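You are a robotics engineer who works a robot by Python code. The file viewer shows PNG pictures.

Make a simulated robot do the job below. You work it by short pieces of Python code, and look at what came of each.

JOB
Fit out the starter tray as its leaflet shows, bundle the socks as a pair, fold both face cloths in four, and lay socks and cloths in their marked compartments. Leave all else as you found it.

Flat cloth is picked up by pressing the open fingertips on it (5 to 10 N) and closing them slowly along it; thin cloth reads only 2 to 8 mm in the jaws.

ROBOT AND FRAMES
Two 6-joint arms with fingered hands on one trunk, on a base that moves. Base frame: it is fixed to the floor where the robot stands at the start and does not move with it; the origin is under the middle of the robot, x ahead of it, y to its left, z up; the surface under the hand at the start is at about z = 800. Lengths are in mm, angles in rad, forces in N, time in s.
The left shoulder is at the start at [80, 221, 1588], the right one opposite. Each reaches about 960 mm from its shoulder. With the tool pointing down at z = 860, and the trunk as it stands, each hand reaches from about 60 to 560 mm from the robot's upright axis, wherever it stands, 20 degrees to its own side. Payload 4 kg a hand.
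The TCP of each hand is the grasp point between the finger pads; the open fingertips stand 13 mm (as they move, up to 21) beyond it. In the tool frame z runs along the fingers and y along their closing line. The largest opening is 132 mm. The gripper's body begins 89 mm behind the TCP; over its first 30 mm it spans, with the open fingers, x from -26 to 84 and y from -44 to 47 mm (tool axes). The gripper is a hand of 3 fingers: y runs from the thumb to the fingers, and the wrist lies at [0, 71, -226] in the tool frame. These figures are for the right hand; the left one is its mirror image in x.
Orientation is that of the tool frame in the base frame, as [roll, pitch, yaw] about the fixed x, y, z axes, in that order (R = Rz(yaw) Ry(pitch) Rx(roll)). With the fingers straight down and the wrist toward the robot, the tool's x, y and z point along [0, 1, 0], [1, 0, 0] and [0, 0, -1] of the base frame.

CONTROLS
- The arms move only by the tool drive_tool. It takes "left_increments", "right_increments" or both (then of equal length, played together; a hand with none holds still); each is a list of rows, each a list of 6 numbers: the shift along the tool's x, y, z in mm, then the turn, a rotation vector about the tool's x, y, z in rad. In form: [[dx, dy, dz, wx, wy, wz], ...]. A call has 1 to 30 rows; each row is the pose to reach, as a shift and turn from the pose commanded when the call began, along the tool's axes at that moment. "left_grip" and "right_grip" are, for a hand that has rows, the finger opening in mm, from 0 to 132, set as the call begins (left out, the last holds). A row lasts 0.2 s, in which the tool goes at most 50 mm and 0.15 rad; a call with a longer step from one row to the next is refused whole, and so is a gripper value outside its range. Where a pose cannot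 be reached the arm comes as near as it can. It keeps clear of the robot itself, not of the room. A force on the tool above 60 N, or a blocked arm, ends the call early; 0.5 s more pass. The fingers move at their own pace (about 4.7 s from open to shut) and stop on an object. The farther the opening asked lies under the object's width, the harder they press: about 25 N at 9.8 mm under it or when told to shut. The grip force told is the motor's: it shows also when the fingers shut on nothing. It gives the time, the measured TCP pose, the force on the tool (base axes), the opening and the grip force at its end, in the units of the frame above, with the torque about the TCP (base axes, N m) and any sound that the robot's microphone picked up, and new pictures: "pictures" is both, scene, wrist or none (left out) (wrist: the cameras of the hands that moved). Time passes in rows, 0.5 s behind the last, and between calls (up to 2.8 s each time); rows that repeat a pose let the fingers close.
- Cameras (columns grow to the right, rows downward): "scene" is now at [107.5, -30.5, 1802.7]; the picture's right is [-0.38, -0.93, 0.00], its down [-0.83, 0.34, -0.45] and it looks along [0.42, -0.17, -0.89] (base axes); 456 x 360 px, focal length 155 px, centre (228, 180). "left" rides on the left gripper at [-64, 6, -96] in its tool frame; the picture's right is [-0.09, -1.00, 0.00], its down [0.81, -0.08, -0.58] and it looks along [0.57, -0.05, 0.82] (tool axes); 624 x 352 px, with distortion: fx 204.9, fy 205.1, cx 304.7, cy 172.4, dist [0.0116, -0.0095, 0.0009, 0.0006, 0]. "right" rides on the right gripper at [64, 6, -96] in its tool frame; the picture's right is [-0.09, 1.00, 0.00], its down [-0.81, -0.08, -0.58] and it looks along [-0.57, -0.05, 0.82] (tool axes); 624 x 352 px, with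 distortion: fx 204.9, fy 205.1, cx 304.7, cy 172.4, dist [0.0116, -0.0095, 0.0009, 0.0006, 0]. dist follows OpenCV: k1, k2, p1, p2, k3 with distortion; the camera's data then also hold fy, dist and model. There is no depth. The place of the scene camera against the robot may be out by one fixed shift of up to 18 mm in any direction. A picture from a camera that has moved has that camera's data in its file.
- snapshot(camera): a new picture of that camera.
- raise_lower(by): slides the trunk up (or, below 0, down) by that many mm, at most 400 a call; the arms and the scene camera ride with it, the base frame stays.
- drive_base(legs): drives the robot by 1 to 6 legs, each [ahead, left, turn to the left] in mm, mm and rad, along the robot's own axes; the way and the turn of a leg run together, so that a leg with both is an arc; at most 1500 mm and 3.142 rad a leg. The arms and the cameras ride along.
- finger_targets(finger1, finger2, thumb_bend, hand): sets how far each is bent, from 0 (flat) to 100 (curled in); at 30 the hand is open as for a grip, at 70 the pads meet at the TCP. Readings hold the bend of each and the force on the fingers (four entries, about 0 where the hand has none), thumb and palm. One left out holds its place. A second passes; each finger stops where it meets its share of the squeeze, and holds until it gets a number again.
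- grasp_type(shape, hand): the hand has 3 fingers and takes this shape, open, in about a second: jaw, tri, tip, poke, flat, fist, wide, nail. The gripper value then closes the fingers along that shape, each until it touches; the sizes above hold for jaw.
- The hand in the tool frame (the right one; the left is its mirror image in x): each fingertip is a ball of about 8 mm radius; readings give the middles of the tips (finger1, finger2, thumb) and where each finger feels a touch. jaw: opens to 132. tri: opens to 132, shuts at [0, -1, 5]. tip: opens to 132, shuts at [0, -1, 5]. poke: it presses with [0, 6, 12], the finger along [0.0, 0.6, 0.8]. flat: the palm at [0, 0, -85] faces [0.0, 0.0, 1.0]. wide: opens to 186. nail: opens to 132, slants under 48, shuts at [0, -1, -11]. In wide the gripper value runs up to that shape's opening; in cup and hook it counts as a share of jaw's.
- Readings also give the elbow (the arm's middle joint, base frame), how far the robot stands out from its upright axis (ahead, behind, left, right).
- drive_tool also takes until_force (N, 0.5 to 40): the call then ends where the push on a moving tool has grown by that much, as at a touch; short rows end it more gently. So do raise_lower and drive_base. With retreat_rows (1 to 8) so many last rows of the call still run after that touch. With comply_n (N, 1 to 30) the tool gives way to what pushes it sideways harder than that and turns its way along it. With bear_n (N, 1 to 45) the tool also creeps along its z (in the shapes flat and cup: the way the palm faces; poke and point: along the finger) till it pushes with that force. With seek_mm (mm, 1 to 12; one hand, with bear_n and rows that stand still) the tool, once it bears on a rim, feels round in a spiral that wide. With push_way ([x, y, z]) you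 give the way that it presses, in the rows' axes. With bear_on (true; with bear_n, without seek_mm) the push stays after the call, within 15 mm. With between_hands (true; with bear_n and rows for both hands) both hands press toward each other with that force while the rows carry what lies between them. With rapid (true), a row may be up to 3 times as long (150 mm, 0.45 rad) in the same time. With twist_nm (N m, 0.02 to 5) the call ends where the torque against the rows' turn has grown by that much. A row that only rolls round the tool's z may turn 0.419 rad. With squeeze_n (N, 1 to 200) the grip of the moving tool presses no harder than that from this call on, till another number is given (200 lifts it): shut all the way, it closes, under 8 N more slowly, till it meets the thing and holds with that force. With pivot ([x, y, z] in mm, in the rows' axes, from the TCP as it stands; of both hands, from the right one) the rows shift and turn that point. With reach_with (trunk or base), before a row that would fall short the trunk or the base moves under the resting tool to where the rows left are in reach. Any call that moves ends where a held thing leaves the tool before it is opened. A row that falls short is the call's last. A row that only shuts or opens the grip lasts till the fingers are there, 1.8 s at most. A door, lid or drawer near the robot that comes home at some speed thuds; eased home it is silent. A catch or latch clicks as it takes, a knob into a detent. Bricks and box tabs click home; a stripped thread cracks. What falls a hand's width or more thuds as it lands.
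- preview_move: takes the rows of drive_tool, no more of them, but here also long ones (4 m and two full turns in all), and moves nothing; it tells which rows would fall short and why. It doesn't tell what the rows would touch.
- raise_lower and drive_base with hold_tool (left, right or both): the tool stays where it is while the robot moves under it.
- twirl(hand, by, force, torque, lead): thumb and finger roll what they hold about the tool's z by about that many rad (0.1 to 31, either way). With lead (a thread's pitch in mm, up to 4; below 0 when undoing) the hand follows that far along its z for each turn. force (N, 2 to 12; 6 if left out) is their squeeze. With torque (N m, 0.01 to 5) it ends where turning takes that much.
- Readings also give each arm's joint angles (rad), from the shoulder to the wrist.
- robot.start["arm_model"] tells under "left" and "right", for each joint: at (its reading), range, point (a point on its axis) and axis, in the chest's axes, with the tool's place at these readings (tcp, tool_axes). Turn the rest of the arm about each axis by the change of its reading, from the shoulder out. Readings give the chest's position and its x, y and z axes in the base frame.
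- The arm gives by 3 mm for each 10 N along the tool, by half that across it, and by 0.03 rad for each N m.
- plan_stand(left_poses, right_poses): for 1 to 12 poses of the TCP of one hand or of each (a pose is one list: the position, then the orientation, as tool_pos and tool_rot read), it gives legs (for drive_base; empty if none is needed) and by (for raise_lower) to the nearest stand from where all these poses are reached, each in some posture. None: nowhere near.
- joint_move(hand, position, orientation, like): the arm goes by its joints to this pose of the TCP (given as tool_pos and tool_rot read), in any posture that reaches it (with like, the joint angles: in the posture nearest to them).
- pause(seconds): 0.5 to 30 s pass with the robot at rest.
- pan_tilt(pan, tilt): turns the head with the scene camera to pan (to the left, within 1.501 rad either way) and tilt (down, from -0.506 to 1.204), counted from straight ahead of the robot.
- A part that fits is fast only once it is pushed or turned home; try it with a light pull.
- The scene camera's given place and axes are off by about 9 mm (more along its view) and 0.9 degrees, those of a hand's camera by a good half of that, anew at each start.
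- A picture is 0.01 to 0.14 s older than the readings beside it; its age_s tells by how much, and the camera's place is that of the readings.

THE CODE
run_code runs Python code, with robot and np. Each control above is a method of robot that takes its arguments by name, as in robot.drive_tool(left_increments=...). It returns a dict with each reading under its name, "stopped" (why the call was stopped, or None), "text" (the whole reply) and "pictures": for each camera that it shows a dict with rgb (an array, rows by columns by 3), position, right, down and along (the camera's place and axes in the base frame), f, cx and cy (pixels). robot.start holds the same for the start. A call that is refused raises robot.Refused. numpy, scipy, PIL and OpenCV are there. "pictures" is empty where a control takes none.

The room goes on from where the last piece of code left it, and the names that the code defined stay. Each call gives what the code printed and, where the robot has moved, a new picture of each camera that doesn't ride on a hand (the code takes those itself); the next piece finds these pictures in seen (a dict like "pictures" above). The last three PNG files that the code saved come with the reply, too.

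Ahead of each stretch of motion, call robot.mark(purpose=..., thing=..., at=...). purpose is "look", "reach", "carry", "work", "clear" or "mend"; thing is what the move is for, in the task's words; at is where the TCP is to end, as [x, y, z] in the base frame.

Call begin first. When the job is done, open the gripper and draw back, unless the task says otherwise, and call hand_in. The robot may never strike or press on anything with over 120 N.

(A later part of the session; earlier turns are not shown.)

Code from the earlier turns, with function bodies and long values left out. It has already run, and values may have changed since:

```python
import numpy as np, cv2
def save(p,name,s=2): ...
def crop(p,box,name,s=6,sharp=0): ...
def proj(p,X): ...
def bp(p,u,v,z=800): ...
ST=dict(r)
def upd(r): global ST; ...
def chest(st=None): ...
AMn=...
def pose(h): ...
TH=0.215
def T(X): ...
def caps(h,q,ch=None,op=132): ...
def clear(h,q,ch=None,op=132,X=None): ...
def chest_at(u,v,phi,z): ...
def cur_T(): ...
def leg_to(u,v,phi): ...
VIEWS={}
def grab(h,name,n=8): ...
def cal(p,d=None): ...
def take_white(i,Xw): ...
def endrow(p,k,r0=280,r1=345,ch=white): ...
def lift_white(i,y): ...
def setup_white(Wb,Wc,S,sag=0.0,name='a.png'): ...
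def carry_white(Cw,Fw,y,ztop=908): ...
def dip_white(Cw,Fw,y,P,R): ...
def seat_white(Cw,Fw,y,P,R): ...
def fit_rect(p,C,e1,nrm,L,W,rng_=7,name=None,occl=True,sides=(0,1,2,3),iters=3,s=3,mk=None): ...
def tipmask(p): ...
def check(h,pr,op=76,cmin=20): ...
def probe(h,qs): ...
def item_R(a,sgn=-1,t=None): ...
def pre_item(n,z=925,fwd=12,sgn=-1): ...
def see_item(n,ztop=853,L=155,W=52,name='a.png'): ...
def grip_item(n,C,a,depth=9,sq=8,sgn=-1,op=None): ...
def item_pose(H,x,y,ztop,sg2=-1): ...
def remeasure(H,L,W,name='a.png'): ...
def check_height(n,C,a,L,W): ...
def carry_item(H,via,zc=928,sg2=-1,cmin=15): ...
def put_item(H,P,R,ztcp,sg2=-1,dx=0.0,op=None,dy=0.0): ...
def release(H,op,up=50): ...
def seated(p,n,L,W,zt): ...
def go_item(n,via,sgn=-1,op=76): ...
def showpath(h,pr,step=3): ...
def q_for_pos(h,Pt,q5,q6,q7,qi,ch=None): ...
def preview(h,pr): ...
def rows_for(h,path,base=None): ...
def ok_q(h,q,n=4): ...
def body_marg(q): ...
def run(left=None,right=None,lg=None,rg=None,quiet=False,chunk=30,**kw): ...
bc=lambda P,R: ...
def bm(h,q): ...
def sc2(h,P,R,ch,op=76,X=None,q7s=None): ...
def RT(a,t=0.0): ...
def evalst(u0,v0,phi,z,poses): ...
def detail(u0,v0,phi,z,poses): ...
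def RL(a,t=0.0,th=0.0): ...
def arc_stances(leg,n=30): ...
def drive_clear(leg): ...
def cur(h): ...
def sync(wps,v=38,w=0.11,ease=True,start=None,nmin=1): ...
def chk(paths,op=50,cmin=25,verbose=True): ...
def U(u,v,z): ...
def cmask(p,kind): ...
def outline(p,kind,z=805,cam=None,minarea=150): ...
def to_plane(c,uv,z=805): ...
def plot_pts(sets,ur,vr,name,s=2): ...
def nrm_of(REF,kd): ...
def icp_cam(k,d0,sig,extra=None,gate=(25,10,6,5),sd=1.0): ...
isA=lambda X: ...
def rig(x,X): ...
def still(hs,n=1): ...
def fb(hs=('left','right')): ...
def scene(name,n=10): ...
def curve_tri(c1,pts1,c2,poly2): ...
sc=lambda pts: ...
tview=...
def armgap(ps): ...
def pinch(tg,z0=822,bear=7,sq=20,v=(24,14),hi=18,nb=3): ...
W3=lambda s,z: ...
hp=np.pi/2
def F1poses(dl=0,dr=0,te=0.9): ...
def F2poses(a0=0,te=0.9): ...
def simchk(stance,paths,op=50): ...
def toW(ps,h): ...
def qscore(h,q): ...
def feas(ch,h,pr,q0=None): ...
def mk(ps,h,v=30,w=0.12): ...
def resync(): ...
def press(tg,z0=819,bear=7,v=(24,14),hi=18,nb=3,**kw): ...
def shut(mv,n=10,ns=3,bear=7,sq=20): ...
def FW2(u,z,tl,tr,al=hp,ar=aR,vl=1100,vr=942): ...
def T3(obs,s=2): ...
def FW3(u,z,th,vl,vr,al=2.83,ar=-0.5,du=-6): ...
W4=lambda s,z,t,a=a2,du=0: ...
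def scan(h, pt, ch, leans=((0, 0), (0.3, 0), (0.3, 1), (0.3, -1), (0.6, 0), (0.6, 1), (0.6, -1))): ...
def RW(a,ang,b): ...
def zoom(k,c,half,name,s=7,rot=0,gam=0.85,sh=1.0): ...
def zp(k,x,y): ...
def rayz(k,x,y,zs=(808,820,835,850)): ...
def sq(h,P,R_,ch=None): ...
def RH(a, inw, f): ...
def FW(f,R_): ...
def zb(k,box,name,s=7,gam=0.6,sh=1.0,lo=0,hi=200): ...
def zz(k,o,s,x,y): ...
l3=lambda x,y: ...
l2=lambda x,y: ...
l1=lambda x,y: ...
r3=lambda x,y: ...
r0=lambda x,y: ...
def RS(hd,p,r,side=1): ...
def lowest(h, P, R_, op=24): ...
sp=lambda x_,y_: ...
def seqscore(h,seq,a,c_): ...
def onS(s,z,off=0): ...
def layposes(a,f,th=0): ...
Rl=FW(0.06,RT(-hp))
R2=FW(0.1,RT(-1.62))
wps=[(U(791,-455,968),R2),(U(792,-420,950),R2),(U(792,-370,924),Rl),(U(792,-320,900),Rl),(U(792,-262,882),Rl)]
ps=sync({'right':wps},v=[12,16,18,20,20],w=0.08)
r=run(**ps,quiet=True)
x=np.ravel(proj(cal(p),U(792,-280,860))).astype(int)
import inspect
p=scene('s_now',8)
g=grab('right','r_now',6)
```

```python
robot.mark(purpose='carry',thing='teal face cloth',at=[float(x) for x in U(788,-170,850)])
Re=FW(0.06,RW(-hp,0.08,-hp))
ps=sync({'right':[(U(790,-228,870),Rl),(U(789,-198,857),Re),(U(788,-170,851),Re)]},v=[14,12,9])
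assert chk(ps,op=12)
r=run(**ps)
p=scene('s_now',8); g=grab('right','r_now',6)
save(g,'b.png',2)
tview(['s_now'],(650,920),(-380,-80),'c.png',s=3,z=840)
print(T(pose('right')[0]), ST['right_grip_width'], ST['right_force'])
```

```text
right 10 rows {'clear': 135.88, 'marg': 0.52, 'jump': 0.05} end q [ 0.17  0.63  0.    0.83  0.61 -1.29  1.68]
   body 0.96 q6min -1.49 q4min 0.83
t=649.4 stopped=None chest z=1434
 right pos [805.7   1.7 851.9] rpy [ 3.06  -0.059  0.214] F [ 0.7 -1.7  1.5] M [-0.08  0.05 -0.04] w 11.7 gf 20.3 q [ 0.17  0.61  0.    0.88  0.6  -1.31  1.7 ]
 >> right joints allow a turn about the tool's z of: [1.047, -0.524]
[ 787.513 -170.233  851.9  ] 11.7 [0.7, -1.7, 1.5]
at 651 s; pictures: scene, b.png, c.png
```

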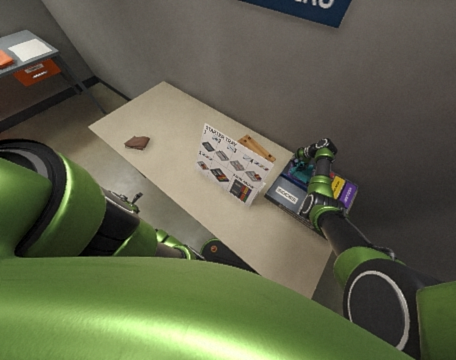

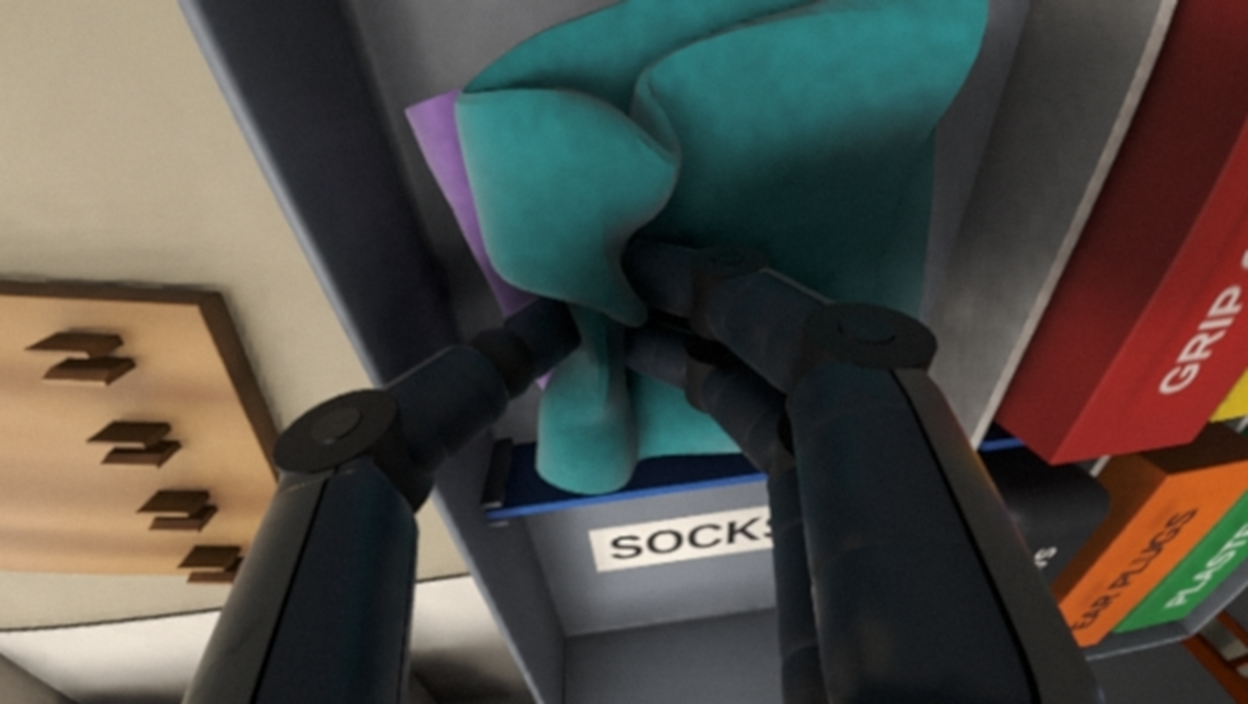

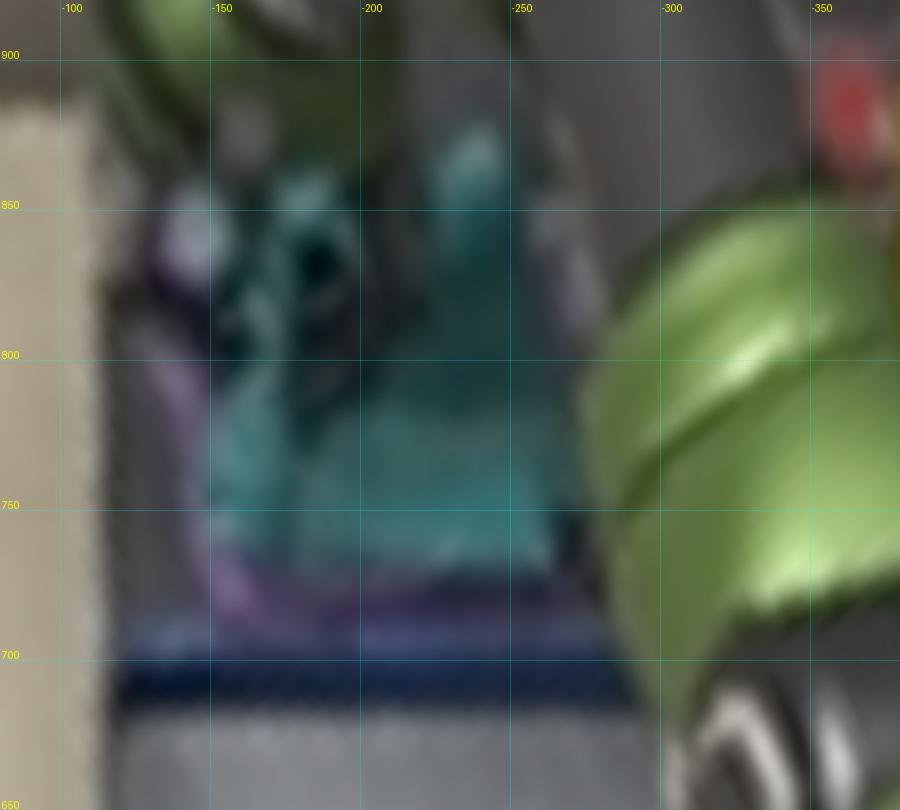

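```python
robot.mark(purpose='clear',thing='teal face cloth',at=[float(x) for x in U(780,-190,925)])
ps=sync({'right':[(U(788,-169,856),Re),(U(788,-170,870),Re),(U(780,-190,925),FW(0.1,RT(-1.6)))]},v=[1.3,8,22])
assert chk(ps,op=34)
r=run(**ps,rg=34)
p=scene('s_now',8); g=grab('right','r_now',6)
save(g,'b.png',2)
tview(['s_now','r_now'],(650,920),(-340,-80),'c.png',s=3,z=840)
print(T(pose('right')[0]), ST['right_grip_width'], ST['right_force'])
```

```text
right 10 rows {'clear': 135.37, 'marg': 0.52, 'jump': 0.12} end q [ 0.23  0.52  0.    1.23  0.66 -1.49  1.79]
   body 1.02 q6min -1.49 q4min 0.83
t=654.4 stopped=None chest z=1434
 right pos [801.4 -19.5 926.2] rpy [-3.136 -0.099  0.186] F [0.1 0.5 0. ] M [-0.07  0.01 -0.04] w 32.8 gf 0.0 q [ 0.23  0.5   0.    1.26  0.66 -1.51  1.8 ]
 >> right joints allow a turn about the tool's z of: [1.047, -1.047]
[ 778.789 -190.028  926.2  ] 32.8 [0.1, 0.5, 0.0]
at 654 s; pictures: scene, b.png, c.png
```

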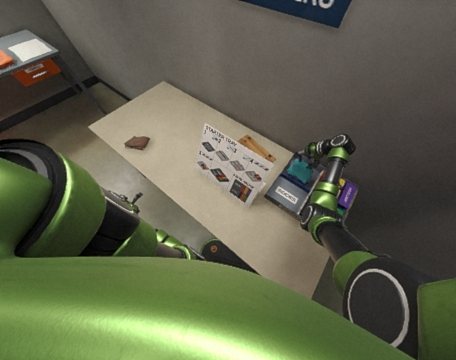

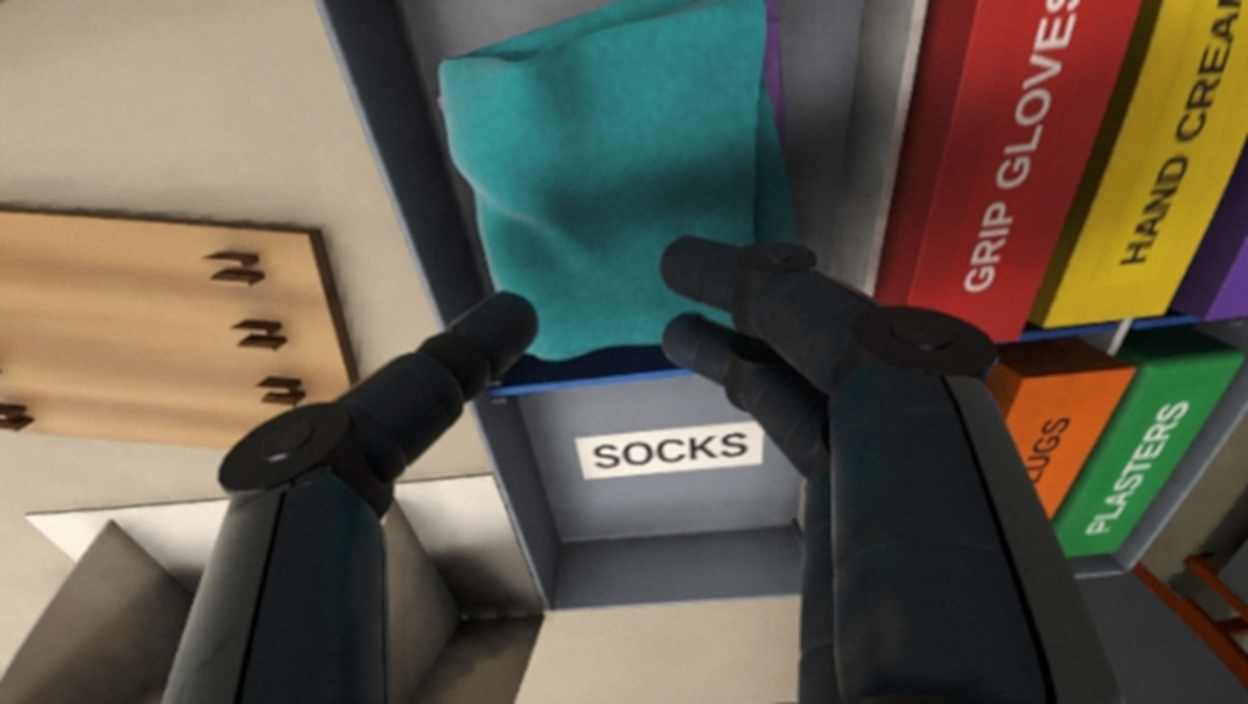

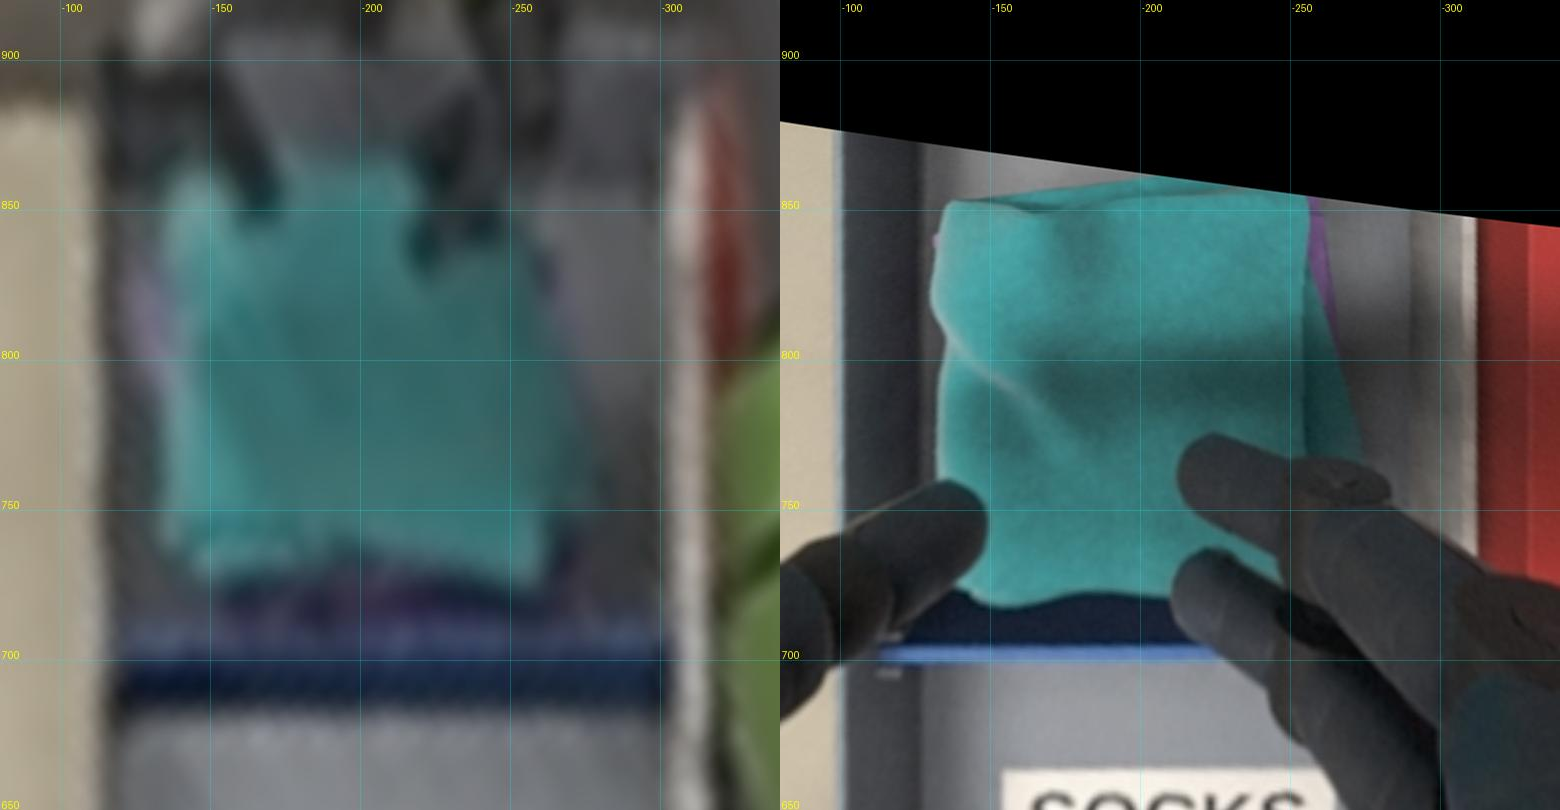

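```python
z=ST['chest position'][2]
for (u0,v0,ph) in [(10,735,0.44),(0,760,0.42),(-10,780,0.42),(-20,720,0.42),(-30,800,0.3)]:
    print((u0,v0,ph),evalst(u0,v0,ph,z,[('right',(310,790,815),RT(0.44)),('right',(310,790,930),RT(0.44))]))
for ph in (0.43,0.2,0.0):
  for a in (0.0,-0.3,0.3,-hp):
    print(ph,a,evalst(48,-195,ph,z,[('right',(612,-210,825),RT(a)),('right',(612,-210,930),RT(a))]))
tview(['s_now'],(180,460),(640,920),'c.png',s=3,z=820)
```

```text
(10, 735, 0.44) (-9, -9, [(np.float64(-1.9), 336)])
(0, 760, 0.42) (-9, -9, [(np.float64(-2.1), 355)])
(-10, 780, 0.42) (-9, -9, [(np.float64(-2.3), 370)])
(-20, 720, 0.42) (-9, -9, [(np.float64(-2.1), 346)])
(-30, 800, 0.3) (-9, -9, [])
0.43 0.0 (-9, -9, [(np.float64(-1.8), 101)])
0.43 -0.3 (-9, -9, [(np.float64(-1.2), 118)])
0.43 0.3 (-9, -9, [(np.float64(-2.1), 85)])
0.43 -1.5707963267948966 (np.float64(2.2632511176350163), np.float64(91.04931613595505), [(np.float64(3.9), 118), (np.float64(2.3), 91)])
0.2 0.0 (-9, -9, [(np.float64(-1.0), 101)])
0.2 -0.3 (-9, -9, [(np.float64(-0.5), 118)])
0.2 0.3 (-9, -9, [(np.float64(-1.3), 85)])
0.2 -1.5707963267948966 (np.float64(2.7671064458550703), np.float64(91.06911759613854), [(np.float64(3.4), 118), (np.float64(2.8), 91)])
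0.0 0.0 (-9, -9, [(np.float64(0.2), 101)])
0.0 -0.3 (np.float64(-2.0643995610923414), np.float64(76.27538523631955), [(np.float64(0.6), 118), (np.float64(-2.1), 76)])
0.0 0.3 (-9, -9, [(np.float64(0.1), 85)])
0.0 -1.5707963267948966 (np.float64(2.879829068739342), np.float64(91.08430166208512), [(np.float64(2.9), 118), (np.float64(3.2), 91)])
at 654 s; pictures: c.png
```

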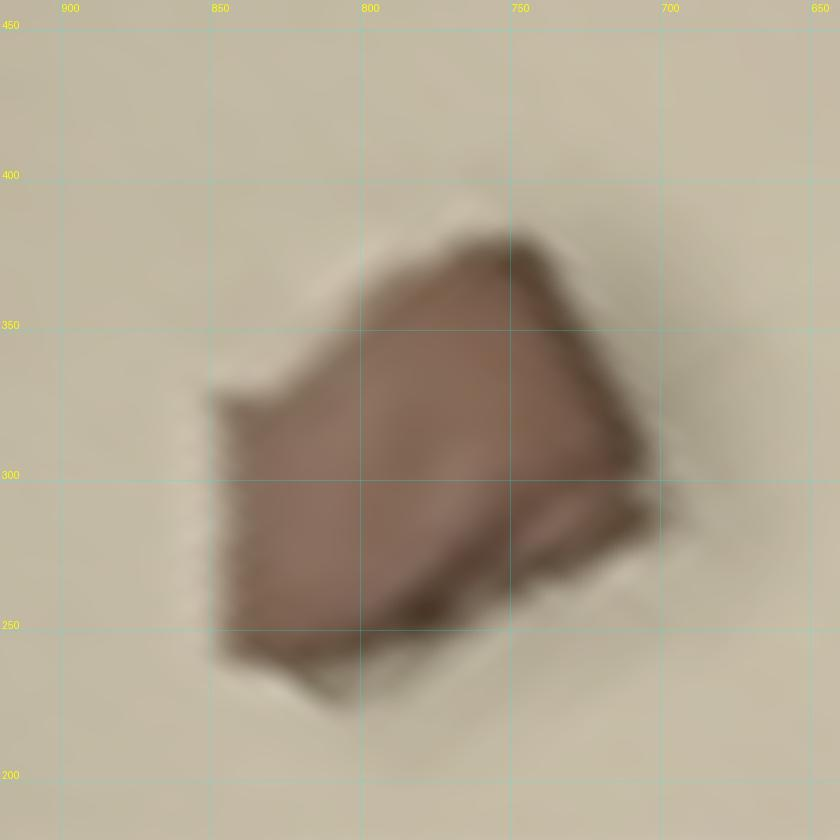

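```python
res=[]
for z in (1433,1500,1560):
  for a in (0.3,0.44,-2.6,-2.7):
    best=None
    for ph in (-0.4,-0.2,0,0.2,0.42,0.7,1.0,1.3):
      for u0 in (-120,-40,40):
        for v0 in range(500,1101,100):
            s,c,det=evalst(u0,v0,ph,z,[('right',(305,785,814),RT(a)),('right',(305,785,900),RT(a))])
            if s>0.5: res.append((z,a,ph,u0,v0,round(s,1)))
from collections import defaultdict
D=defaultdict(list)
for r_ in res: D[r_[:3]].append(r_[3:])
for k,v in D.items(): print(k,sorted(v,key=lambda x:-x[2])[:4])
```

```text
(1433, 0.44, 0.7) [(40, 1100, np.float64(1.0))]
(1433, -2.6, -0.4) [(-40, 1100, np.float64(4.5)), (-120, 1100, np.float64(3.9)), (-40, 1000, np.float64(3.8)), (-120, 1000, np.float64(3.7))]
(1433, -2.6, -0.2) [(-120, 1100, np.float64(4.3)), (-120, 1000, np.float64(3.8)), (-40, 1000, np.float64(3.8)), (40, 600, np.float64(3.4))]
(1433, -2.6, 0) [(-120, 1000, np.float64(4.2)), (40, 600, np.float64(4.0)), (40, 700, np.float64(3.8)), (-40, 600, np.float64(3.3))]
(1433, -2.6, 0.2) [(40, 600, np.float64(4.2)), (40, 700, np.float64(4.0)), (-40, 600, np.float64(3.8)), (40, 500, np.float64(3.3))]
(1433, -2.6, 0.42) [(40, 600, np.float64(4.5)), (-40, 600, np.float64(4.3)), (40, 500, np.float64(3.7)), (-40, 500, np.float64(3.6))]
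(1433, -2.6, 0.7) [(-40, 600, np.float64(4.3)), (40, 500, np.float64(4.2)), (-40, 500, np.float64(4.1)), (40, 600, np.float64(4.1))]
(1433, -2.6, 1.0) [(-40, 500, np.float64(4.6)), (40, 500, np.float64(4.0)), (-120, 500, np.float64(3.8)), (-40, 600, np.float64(2.9))]
(1433, -2.6, 1.3) [(-40, 500, np.float64(3.5)), (40, 500, np.float64(3.4)), (-120, 500, np.float64(1.9)), (40, 600, np.float64(1.8))]
(1433, -2.7, -0.4) [(-40, 1100, np.float64(4.6)), (-120, 1100, np.float64(4.0)), (40, 1100, np.float64(3.5)), (-40, 600, np.float64(3.0))]
(1433, -2.7, -0.2) [(-120, 1100, np.float64(4.3)), (40, 700, np.float64(3.8)), (-40, 600, np.float64(3.3)), (40, 600, np.float64(3.3))]
(1433, -2.7, 0) [(40, 700, np.float64(4.7)), (40, 600, np.float64(3.9)), (-40, 600, np.float64(3.6)), (-120, 1000, np.float64(3.3))]
(1433, -2.7, 0.2) [(40, 600, np.float64(4.2)), (40, 700, np.float64(4.1)), (-40, 600, np.float64(4.0)), (-40, 700, np.float64(3.6))]
(1433, -2.7, 0.42) [(40, 600, np.float64(4.4)), (-40, 600, np.float64(4.3)), (-40, 700, np.float64(3.8)), (40, 500, np.float64(3.7))]
(1433, -2.7, 0.7) [(-40, 600, np.float64(4.5)), (-40, 500, np.float64(4.1)), (-120, 500, np.float64(3.9)), (40, 600, np.float64(3.9))]
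(1433, -2.7, 1.0) [(-40, 500, np.float64(4.6)), (-120, 500, np.float64(4.4)), (-120, 600, np.float64(3.6)), (40, 500, np.float64(3.4))]
(1433, -2.7, 1.3) [(-40, 500, np.float64(3.6)), (40, 500, np.float64(3.5)), (-120, 500, np.float64(2.6)), (40, 600, np.float64(1.9))]
(1500, 0.3, 0.2) [(40, 500, np.float64(0.6))]
(1500, 0.3, 0.7) [(40, 1100, np.float64(1.5))]
(1500, 0.44, 0.7) [(40, 1100, np.float64(1.5)), (-40, 1100, np.float64(0.7))]
(1500, 0.44, 1.0) [(-120, 1100, np.float64(0.8)), (-40, 1000, np.float64(0.7))]
(1500, -2.6, -0.4) [(40, 1000, np.float64(4.5)), (40, 1100, np.float64(4.4)), (-40, 1000, np.float64(4.0)), (-40, 1100, np.float64(3.9))]
(1500, -2.6, -0.2) [(-40, 1000, np.float64(4.3)), (-120, 1000, np.float64(3.8)), (-120, 1100, np.float64(3.7)), (40, 700, np.float64(3.5))]
(1500, -2.6, 0) [(-120, 1000, np.float64(4.1)), (40, 700, np.float64(4.1)), (40, 600, np.float64(3.3)), (-40, 600, np.float64(3.0))]
(1500, -2.6, 0.2) [(40, 700, np.float64(4.3)), (40, 600, np.float64(3.6)), (-40, 600, np.float64(3.4)), (40, 800, np.float64(3.4))]
(1500, -2.6, 0.42) [(40, 700, np.float64(4.5)), (-40, 700, np.float64(3.9)), (40, 600, np.float64(3.9)), (-40, 600, np.float64(3.7))]
(1500, -2.6, 0.7) [(-40, 600, np.float64(4.2)), (40, 600, np.float64(4.2)), (-40, 700, np.float64(3.9)), (-120, 600, np.float64(3.5))]
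(1500, -2.6, 1.0) [(-40, 600, np.float64(4.5)), (40, 600, np.float64(4.5)), (-40, 500, np.float64(4.0)), (40, 500, np.float64(4.0))]
(1500, -2.6, 1.3) [(-40, 500, np.float64(4.4)), (40, 500, np.float64(4.4)), (40, 600, np.float64(2.1)), (-120, 500, np.float64(1.8))]
(1500, -2.7, -0.4) [(40, 1100, np.float64(4.4)), (-40, 1100, np.float64(3.9)), (40, 1000, np.float64(3.8)), (40, 700, np.float64(3.5))]
(1500, -2.7, -0.2) [(40, 700, np.float64(3.8)), (-120, 1100, np.float64(3.7)), (-40, 1000, np.float64(3.7)), (-120, 1000, np.float64(3.4))]
(1500, -2.7, 0) [(40, 800, np.float64(4.1)), (40, 700, np.float64(4.0)), (-120, 1000, np.float64(3.9)), (-40, 700, np.float64(3.6))]
(1500, -2.7, 0.2) [(40, 700, np.float64(4.2)), (-40, 700, np.float64(4.0)), (40, 600, np.float64(3.6)), (40, 800, np.float64(3.5))]
(1500, -2.7, 0.42) [(40, 700, np.float64(4.5)), (-40, 700, np.float64(4.3)), (40, 600, np.float64(3.9)), (-40, 600, np.float64(3.7))]
(1500, -2.7, 0.7) [(40, 600, np.float64(4.2)), (-40, 600, np.float64(4.1)), (-40, 700, np.float64(4.1)), (-120, 600, np.float64(3.9))]
(1500, -2.7, 1.0) [(-40, 600, np.float64(4.5)), (40, 600, np.float64(4.5)), (-120, 600, np.float64(4.2)), (-40, 500, np.float64(4.0))]
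(1500, -2.7, 1.3) [(-40, 500, np.float64(4.4)), (40, 500, np.float64(4.4)), (-120, 500, np.float64(2.6)), (40, 600, np.float64(2.4))]
(1560, 0.3, 0.2) [(40, 600, np.float64(0.6))]
(1560, 0.3, 0.42) [(40, 1100, np.float64(0.6)), (40, 600, np.float64(0.5))]
(1560, 0.3, 0.7) [(40, 1100, np.float64(1.5)), (40, 500, np.float64(1.3)), (-40, 1100, np.float64(1.2)), (-40, 500, np.float64(0.8))]
(1560, 0.3, 1.0) [(-40, 1000, np.float64(1.2)), (40, 900, np.float64(1.2)), (40, 500, np.float64(1.1)), (-120, 1100, np.float64(0.8))]
(1560, 0.3, 1.3) [(40, 500, np.float64(0.8)), (40, 600, np.float64(0.6)), (40, 800, np.float64(0.6))]
(1560, 0.44, 0.42) [(-40, 1100, np.float64(0.7))]
(1560, 0.44, 0.7) [(-40, 1100, np.float64(1.9)), (40, 1100, np.float64(1.5)), (-120, 1100, np.float64(1.0)), (40, 500, np.float64(0.8))]
(1560, 0.44, 1.0) [(-40, 1000, np.float64(1.5)), (-120, 1100, np.float64(0.9)), (-120, 1000, np.float64(0.8)), (40, 500, np.float64(0.5))]
(1560, -2.6, -0.4) [(40, 1000, np.float64(3.8)), (40, 1100, np.float64(3.7)), (-40, 1000, np.float64(3.4)), (-40, 1100, np.float64(3.2))]
(1560, -2.6, -0.2) [(-40, 1000, np.float64(3.7)), (40, 1000, np.float64(3.6)), (-120, 1000, np.float64(3.1)), (40, 700, np.float64(3.1))]
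(1560, -2.6, 0) [(40, 800, np.float64(3.5)), (-120, 1000, np.float64(3.4)), (40, 700, np.float64(3.4)), (-40, 700, np.float64(3.1))]
(1560, -2.6, 0.2) [(40, 800, np.float64(3.8)), (40, 700, np.float64(3.6)), (-40, 700, np.float64(3.4)), (40, 600, np.float64(2.9))]
(1560, -2.6, 0.42) [(40, 700, np.float64(3.8)), (-40, 700, np.float64(3.7)), (-120, 1100, np.float64(3.5)), (40, 600, np.float64(3.2))]
(1560, -2.6, 0.7) [(-40, 700, np.float64(4.0)), (40, 700, np.float64(3.7)), (40, 600, np.float64(3.6)), (-40, 600, np.float64(3.5))]
(1560, -2.6, 1.0) [(-40, 600, np.float64(3.9)), (40, 600, np.float64(3.9)), (-120, 600, np.float64(3.7)), (-40, 500, np.float64(3.3))]
(1560, -2.6, 1.3) [(40, 500, np.float64(3.8)), (-40, 500, np.float64(3.7)), (40, 600, np.float64(2.6)), (-120, 500, np.float64(2.0))]
(1560, -2.7, -0.4) [(40, 1000, np.float64(3.9)), (40, 1100, np.float64(3.7)), (-40, 1000, np.float64(3.4)), (-40, 1100, np.float64(3.2))]
(1560, -2.7, -0.2) [(-40, 1000, np.float64(3.7)), (40, 1000, np.float64(3.5)), (40, 800, np.float64(3.4)), (-120, 1000, np.float64(3.1))]
(1560, -2.7, 0) [(40, 800, np.float64(3.9)), (-120, 1000, np.float64(3.5)), (-40, 1000, np.float64(3.4)), (40, 700, np.float64(3.3))]
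(1560, -2.7, 0.2) [(40, 800, np.float64(3.9)), (40, 700, np.float64(3.6)), (-40, 700, np.float64(3.4)), (-120, 700, np.float64(3.0))]
(1560, -2.7, 0.42) [(40, 700, np.float64(3.8)), (-40, 700, np.float64(3.7)), (-120, 700, np.float64(3.3)), (-40, 800, np.float64(3.3))]
(1560, -2.7, 0.7) [(-40, 700, np.float64(4.0)), (40, 700, np.float64(3.9)), (-40, 600, np.float64(3.5)), (40, 600, np.float64(3.5))]
(1560, -2.7, 1.0) [(-40, 600, np.float64(3.9)), (40, 600, np.float64(3.9)), (-120, 600, np.float64(3.7)), (-40, 500, np.float64(3.3))]
(1560, -2.7, 1.3) [(-40, 500, np.float64(3.7)), (40, 500, np.float64(3.7)), (40, 600, np.float64(2.9)), (-120, 500, np.float64(2.8))]
at 654 s; pictures: none, as the robot has not moved
```

```python
z=ST['chest position'][2]
for st in [(40,600,0.42),(20,620,0.42),(0,640,0.42),(30,660,0.3),(-20,640,0.42)]:
    ch=chest_at(*st,z)
    print(st,[sq('right',(305,785,zz),RT(-2.7),ch) for zz in (814,900,950)])
# candidate return path at present stance
o,Rb=cur_T()
def RF(x,y,zz): return o+Rb@np.array([x,y,0])+np.array([0,0,zz-o[2]])
for (x,y) in [(300,60),(310,40),(290,20),(300,0),(280,-20)]:
    P=RF(x,y,930); print((x,y),T(P).round(),[sq('right',tuple(T(P)),RT(a)) for a in (-2.7,)])
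for a in (-hp,-2.0,-2.4,-2.7,-np.pi):
    print(a,[sq('right',(612,-210,zz),RT(a)) for zz in (825,930)])
print(ST['right_joint angles'],AMn['right']['rg'])
```

```text
(40, 600, 0.42) [(np.float64(4.5), [-1.04, -0.15, 0.0, 1.78, -0.6, -1.27, -2.05]), (np.float64(4.4), [-1.04, -0.13, 0.0, 2.01, -0.58, -1.48, -2.19]), (np.float64(3.3), [-1.03, -0.1, 0.0, 2.13, -0.57, -1.61, -2.28])]
(20, 620, 0.42) [(np.float64(4.6), [-0.96, -0.2, 0.0, 1.82, -0.58, -1.23, -2.11]), (np.float64(4.7), [-0.96, -0.18, 0.0, 2.06, -0.55, -1.44, -2.25]), (np.float64(3.6), [-0.96, -0.14, 0.0, 2.17, -0.54, -1.57, -2.33])]
(0, 640, 0.42) [(np.float64(4.7), [-0.88, -0.24, 0.0, 1.85, -0.55, -1.18, -2.18]), (np.float64(4.7), [-0.88, -0.22, 0.0, 2.09, -0.52, -1.4, -2.31]), (np.float64(3.6), [-0.88, -0.18, 0.0, 2.21, -0.51, -1.53, -2.39])]
(30, 660, 0.3) [(np.float64(4.7), [-1.03, -0.25, 0.0, 1.86, -0.56, -1.2, -2.15]), (np.float64(4.6), [-1.03, -0.23, 0.0, 2.1, -0.53, -1.41, -2.29]), (np.float64(3.5), [-1.03, -0.19, 0.0, 2.22, -0.52, -1.55, -2.37])]
(-20, 640, 0.42) [(np.float64(4.7), [-0.82, -0.22, 0.0, 1.84, -0.53, -1.15, -2.24]), (np.float64(4.9), [-0.82, -0.2, 0.0, 2.08, -0.49, -1.37, -2.37]), (np.float64(3.7), [-0.82, -0.17, 0.0, 2.19, -0.48, -1.51, -2.44])]
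(300, 60) [297. -23. 930.] [(np.float64(3.7), [-1.05, -0.14, 0.0, 2.11, -0.58, -1.57, -2.23])]
(310, 40) [314. -37. 930.] [(np.float64(3.9), [-0.99, -0.17, 0.0, 2.14, -0.56, -1.54, -2.27])]
(290, 20) [304. -63. 930.] [(np.float64(3.6), [-1.02, -0.24, 0.0, 2.2, -0.57, -1.54, -2.25])]
(300, 0) [322. -77. 930.] [(np.float64(3.4), [-0.94, -0.28, 0.0, 2.23, -0.54, -1.5, -2.3])]
(280, -20) [ 311. -104.  930.] [(np.float64(2.7), [-0.96, -0.36, 0.0, 2.29, -0.55, -1.49, -2.28])]
-1.5707963267948966 [(np.float64(3.8), [0.21, 0.09, 0.0, 1.54, 0.68, -1.49, 1.78]), (np.float64(2.4), [0.21, 0.13, 0.0, 1.81, 0.69, -1.72, 1.97])]
-2.0 [(np.float64(4.1), [0.18, 0.02, 0.0, 1.63, 0.56, -1.23, 2.17]), (np.float64(4.3), [0.18, 0.06, 0.0, 1.9, 0.53, -1.49, 2.33])]
-2.4 [(np.float64(3.2), [0.12, -0.03, 0.0, 1.68, 0.33, -1.03, 2.62]), (np.float64(2.3), [0.12, 0.01, 0.0, 1.95, 0.29, -1.33, 2.72])]
-2.7 [(np.float64(-0.3), [0.07, -0.04, 0.0, 1.7, 0.07, -0.97, 3.04]), (np.float64(-0.5), [0.07, -0.0, 0.0, 1.97, 0.06, -1.27, 3.06])]
-3.141592653589793 [(np.float64(3.1), [-0.01, -0.03, 0.0, 1.68, -0.32, -1.03, -2.63]), (np.float64(2.3), [-0.01, 0.01, 0.0, 1.95, -0.28, -1.32, -2.73])]
[0.232, 0.501, 0.0, 1.264, 0.665, -1.506, 1.798] [[-1.867  1.867]
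 [-1.152  2.164]
 [ 0.     0.   ]
 [ 0.035  2.566]
 [-2.862  2.862]
 [-2.007  2.007]
 [-3.002  3.002]]
at 654 s; pictures: none, as the robot has not moved
```

```python
z=ST['chest position'][2]
res=[]
for a in (-2.6,-2.7):
  for ph in (-0.3,-0.15,0,0.15):
    for u0 in (-120,-80,-40,0):
      for v0 in (900,950,1000,1050):
        ch=chest_at(u0,v0,ph,z); o_=[sq('right',(305,785,zz),RT(a),ch) for zz in (814,930)]
        if all(x is not None and x[1][6]>0 for x in o_):
            s=min(x[0] for x in o_)
            if s>2: res.append((a,ph,u0,v0,float(s),o_[0][1]))
for r_ in res: print(r_)
for st in [(-40,0,0),(-80,0,0),(-40,50,-0.15),(0,50,-0.15),(0,0,0),(40,0,0),(0,100,-0.3)]:
    ch=chest_at(*st,z); print(st,evalst(*st,z,[('right',(612,-210,825),RT(-hp)),('right',(612,-210,930),RT(-hp)),('right',(400,-210,940),RT(-2.2))]))
print({k:ST[k] for k in ST if 'stands' in k or 'out' in k})
```

```text
(-2.6, -0.3, -120, 950, 2.4, [-0.39, -0.08, 0.0, 1.7, 0.34, -1.01, 2.6])
(-2.6, -0.3, -120, 1000, 3.4, [-0.25, -0.08, 0.0, 1.7, 0.42, -1.06, 2.45])
(-2.6, -0.3, -120, 1050, 4.2, [-0.11, -0.06, 0.0, 1.69, 0.5, -1.12, 2.31])
(-2.6, -0.3, -80, 950, 2.3, [-0.4, -0.18, 0.0, 1.8, 0.33, -1.0, 2.62])
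(-2.6, -0.3, -80, 1000, 3.5, [-0.24, -0.18, 0.0, 1.81, 0.43, -1.06, 2.44])
(-2.6, -0.3, -80, 1050, 4.5, [-0.09, -0.17, 0.0, 1.79, 0.51, -1.13, 2.29])
(-2.6, -0.3, -40, 950, 2.2, [-0.42, -0.29, 0.0, 1.9, 0.32, -0.98, 2.63])
(-2.6, -0.3, -40, 1000, 3.5, [-0.24, -0.29, 0.0, 1.9, 0.44, -1.05, 2.43])
(-2.6, -0.3, -40, 1050, 3.7, [-0.06, -0.27, 0.0, 1.88, 0.53, -1.14, 2.25])
(-2.6, -0.3, 0, 950, 2.1, [-0.44, -0.39, 0.0, 1.97, 0.32, -0.95, 2.64])
(-2.6, -0.3, 0, 1000, 2.7, [-0.23, -0.4, 0.0, 1.98, 0.45, -1.03, 2.4])
(-2.6, -0.3, 0, 1050, 2.8, [-0.02, -0.37, 0.0, 1.96, 0.55, -1.14, 2.2])
(-2.6, -0.15, -120, 950, 2.4, [-0.24, -0.17, 0.0, 1.79, 0.34, -1.01, 2.6])
(-2.6, -0.15, -120, 1000, 3.6, [-0.08, -0.17, 0.0, 1.79, 0.44, -1.07, 2.43])
(-2.6, -0.15, -120, 1050, 4.5, [0.07, -0.15, 0.0, 1.78, 0.51, -1.14, 2.28])
(-2.6, -0.15, -80, 950, 2.3, [-0.25, -0.27, 0.0, 1.89, 0.33, -0.99, 2.61])
(-2.6, -0.15, -80, 1000, 3.7, [-0.07, -0.28, 0.0, 1.89, 0.44, -1.06, 2.41])
(-2.6, -0.15, -80, 1050, 3.9, [0.1, -0.25, 0.0, 1.87, 0.53, -1.14, 2.24])
(-2.6, -0.15, -40, 950, 2.3, [-0.27, -0.38, 0.0, 1.97, 0.33, -0.96, 2.62])
(-2.6, -0.15, -40, 1000, 2.8, [-0.06, -0.38, 0.0, 1.97, 0.46, -1.04, 2.39])
(-2.6, -0.15, -40, 1050, 3.0, [0.14, -0.36, 0.0, 1.95, 0.55, -1.15, 2.19])
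(-2.6, 0, -120, 950, 2.6, [-0.07, -0.26, 0.0, 1.87, 0.36, -1.01, 2.57])
(-2.6, 0, -120, 1000, 3.8, [0.11, -0.26, 0.0, 1.87, 0.46, -1.08, 2.38])
(-2.6, 0, -80, 950, 2.6, [-0.08, -0.37, 0.0, 1.96, 0.36, -0.98, 2.57])
(-2.6, 0, -80, 1000, 2.9, [0.13, -0.36, 0.0, 1.95, 0.47, -1.06, 2.35])
(-2.6, 0, -40, 950, 2.1, [-0.09, -0.47, 0.0, 2.03, 0.36, -0.94, 2.57])
(-2.6, 0, -40, 1000, 2.1, [0.15, -0.47, 0.0, 2.02, 0.5, -1.04, 2.31])
(-2.6, 0.15, -120, 950, 3.0, [0.13, -0.35, 0.0, 1.94, 0.39, -1.01, 2.51])
(-2.6, 0.15, -80, 950, 2.2, [0.13, -0.45, 0.0, 2.01, 0.4, -0.97, 2.49])
(-2.7, -0.3, -120, 1000, 2.6, [-0.27, -0.09, 0.0, 1.71, 0.35, -1.02, 2.58])
(-2.7, -0.3, -120, 1050, 3.6, [-0.13, -0.07, 0.0, 1.7, 0.44, -1.07, 2.43])
(-2.7, -0.3, -80, 1000, 2.6, [-0.26, -0.19, 0.0, 1.82, 0.36, -1.01, 2.57])
(-2.7, -0.3, -80, 1050, 3.8, [-0.1, -0.18, 0.0, 1.8, 0.45, -1.08, 2.4])
(-2.7, -0.3, -40, 1000, 2.7, [-0.26, -0.3, 0.0, 1.91, 0.36, -1.0, 2.56])
(-2.7, -0.3, -40, 1050, 3.6, [-0.08, -0.28, 0.0, 1.89, 0.47, -1.08, 2.37])
(-2.7, -0.3, 0, 1000, 2.6, [-0.25, -0.41, 0.0, 1.98, 0.38, -0.98, 2.54])
(-2.7, -0.3, 0, 1050, 2.7, [-0.04, -0.39, 0.0, 1.97, 0.49, -1.07, 2.31])
(-2.7, -0.15, -120, 1000, 2.7, [-0.1, -0.18, 0.0, 1.8, 0.36, -1.02, 2.56])
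(-2.7, -0.15, -120, 1050, 3.8, [0.06, -0.16, 0.0, 1.79, 0.45, -1.08, 2.39])
(-2.7, -0.15, -80, 1000, 2.8, [-0.09, -0.29, 0.0, 1.89, 0.37, -1.01, 2.54])
(-2.7, -0.15, -80, 1050, 3.7, [0.09, -0.27, 0.0, 1.88, 0.47, -1.09, 2.36])
(-2.7, -0.15, -40, 1000, 2.7, [-0.08, -0.39, 0.0, 1.97, 0.39, -0.99, 2.52])
(-2.7, -0.15, -40, 1050, 2.9, [0.12, -0.37, 0.0, 1.96, 0.5, -1.08, 2.31])
(-2.7, 0, -120, 1000, 3.0, [0.09, -0.27, 0.0, 1.88, 0.39, -1.02, 2.51])
(-2.7, 0, -120, 1050, 2.3, [0.26, -0.24, 0.0, 1.86, 0.49, -1.1, 2.33])
(-2.7, 0, -80, 1000, 2.8, [0.1, -0.37, 0.0, 1.96, 0.41, -1.01, 2.48])
(-2.7, 0.15, -120, 950, 2.1, [0.11, -0.35, 0.0, 1.95, 0.31, -0.96, 2.65])
(-2.7, 0.15, -80, 950, 2.1, [0.1, -0.46, 0.0, 2.02, 0.31, -0.92, 2.64])
(-40, 0, 0) (np.float64(1.6521199502653694), np.float64(91.05832965724221), [(np.float64(1.7), 118), (np.float64(2.0), 91), (np.float64(3.2), 100)])
(-80, 0, 0) (-9, -9, [])
(-40, 50, -0.15) (-9, -9, [])
(0, 50, -0.15) (np.float64(1.6289103824878786), np.float64(91.06310666576297), [(np.float64(1.7), 118), (np.float64(1.6), 91), (np.float64(2.7), 100)])
(0, 0, 0) (np.float64(1.5029783440242492), np.float64(91.05687578475138), [(np.float64(2.4), 118), (np.float64(1.5), 91), (np.float64(3.2), 100)])
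(40, 0, 0) (np.float64(1.0988847708253073), np.float64(91.05530232256208), [(np.float64(3.0), 118), (np.float64(1.1), 91), (np.float64(2.6), 100)])
(0, 100, -0.3) (-9, -9, [])
{'stands out': [740.0, 290.0, 580.0, 410.0], "right joints allow a turn about the tool's z of": [1.047, -1.047], "left joints allow a turn about the tool's z of": [1.047, -3.142], 'right hand out of reach, approached as far as the arm can': 'row 7 (row 7: joint 5 at its end (1 is at the shoulder); short by 15.0 mm and 0.087 rad)'}
at 654 s; pictures: none, as the robot has not moved
```

```python
o,Rb=cur_T()
print('left tcp robot frame',(Rb.T@(pose('left')[0]-o)).round(),'elbow',[k for k in ST if 'elbow' in k])
for k in ST:
    if 'elbow' in k: print(k,(Rb.T@(np.array(ST[k])-o)).round())
c=cal(VIEWS['s_now'])
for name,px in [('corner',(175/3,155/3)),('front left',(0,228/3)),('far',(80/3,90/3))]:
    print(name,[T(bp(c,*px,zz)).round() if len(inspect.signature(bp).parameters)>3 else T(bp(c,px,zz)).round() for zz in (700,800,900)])
print([k for k in VIEWS if VIEWS[k].get('h')=='scene'][-30:])
```

```text
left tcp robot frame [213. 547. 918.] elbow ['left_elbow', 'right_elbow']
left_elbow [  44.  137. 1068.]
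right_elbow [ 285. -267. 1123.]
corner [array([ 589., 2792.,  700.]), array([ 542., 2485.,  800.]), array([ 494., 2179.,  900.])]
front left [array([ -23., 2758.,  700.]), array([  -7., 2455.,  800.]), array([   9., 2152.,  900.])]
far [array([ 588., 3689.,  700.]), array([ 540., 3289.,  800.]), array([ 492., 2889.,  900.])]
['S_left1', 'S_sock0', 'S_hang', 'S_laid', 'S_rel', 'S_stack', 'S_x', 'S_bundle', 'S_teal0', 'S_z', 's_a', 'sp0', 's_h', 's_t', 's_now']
at 654 s; pictures: none, as the robot has not moved
```

```python
z=ST['chest position'][2]
leg=leg_to(-80,1000,-0.15); st=arc_stances(leg); print(leg,len(st),[np.round(s,2).tolist() for s in st[::max(1,len(st)//6)]])
print('left',drive_clear(leg))
cl=caps('left',np.array(ST['left_joint angles']),None,30); print('left low',min(min(a[2],b[2])-r for a,b,r in cl))
o,Rb=cur_T()
for (x,y,a) in [(268,-49,-1.5),(300,-100,-1.7),(320,-130,-1.8),(330,-110,-1.9),(300,-130,-1.8)]:
    P=RF(x,y,930); s,q=sc2('right',P,RT(a),chest())
    print((x,y,a),T(P).round(),round(s,1),q.round(2),'clear',round(min(clear('right',q,chest_at(u,v,ph,z),60).min() for u,v,ph in st)))
```

```text
[33.930737432725856, 1221.5244133505653, -0.567] 30 [[47.24, -198.96, 0.42], [-23.06, -0.44, 0.32], [-73.65, 204.0, 0.22], [-104.05, 412.4, 0.12], [-113.96, 622.77, 0.03], [-103.29, 833.11, -0.07]]
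left ({'left': 358, 'right': -43}, 'max u', 47)
left low 887.6349592886662
(268, -49, -1.5) [ 312. -135.  930.] 2.0 [-0.54 -0.48  0.    2.37  0.43 -1.34  2.48] clear 122
(300, -100, -1.7) [ 362. -169.  930.] 1.9 [-0.29 -0.48  0.    2.37  0.45 -1.36  2.44] clear 92
(320, -130, -1.8) [ 392. -188.  930.] 2.1 [-0.15 -0.46  0.    2.36  0.47 -1.38  2.41] clear 72
(330, -110, -1.9) [ 394. -166.  930.] 2.3 [-0.26 -0.43  0.    2.34  0.36 -1.31  2.6 ] clear 62
(300, -130, -1.8) [ 374. -196.  930.] 1.7 [-0.16 -0.52  0.    2.39  0.47 -1.35  2.41] clear 89
at 654 s; pictures: none, as the robot has not moved
```

```python
robot.mark(purpose='reach',thing='socks',at=[float(x) for x in U(305,785,815)])
ps=sync({'right':[(U(660,-215,942),FW(0.06,RT(-1.65))),(U(520,-212,942),RT(-1.75)),(U(392,-188,930),RT(-1.85))]},v=42)
assert chk(ps,op=70)
r=run(**ps,rg=70)
scene('s_tray2',10)
leg=leg_to(-80,1000,-0.15); dc=drive_clear(leg); print(leg,dc); assert min(dc[0].values())>45
r=upd(robot.drive_base(legs=[leg])); CMD={'left':None,'right':None}
print(r['stopped'],r['time'],T(cur_T()[0]).round(1),ST['robot x, y, heading'][2]-TH, T(pose('right')[0]).round())
p=scene('s_sock',10); g=grab('right','r_sock',6)
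tview(['s_tray2'],(500,920),(-560,-80),'a.png',s=2.5,z=845)
save(g,'b.png',2)
tview(['s_sock','r_sock'],(180,440),(660,920),'c.png',s=3,z=820)
```

```text
right 11 rows {'clear': 61.41, 'marg': 0.2, 'jump': 0.18} end q [-0.16 -0.46  0.    2.36  0.44 -1.35  2.46]
   body 0.37 q6min -1.67 q4min 1.34
t=657.8 stopped=None chest z=1434
 right pos [ 422.7 -100.4  930.3] rpy [-3.14   0.002 -0.061] F [ 0.6  0.4 -0.2] M [-0.04  0.09  0.01] w 69.8 gf 0.0 q [-0.16 -0.47  0.    2.37  0.44 -1.35  2.46]
 >> right joints allow a turn about the tool's z of: [0.349, -0.873]
[33.930737432725856, 1221.5244133505653, -0.567] ({'left': 357, 'right': 71}, 'max u', 47)
None 664.4 [-83.  988.7   0. ] -0.156 [215. 808. 930.]
at 664 s; pictures: scene, a.png, b.png, c.png
```

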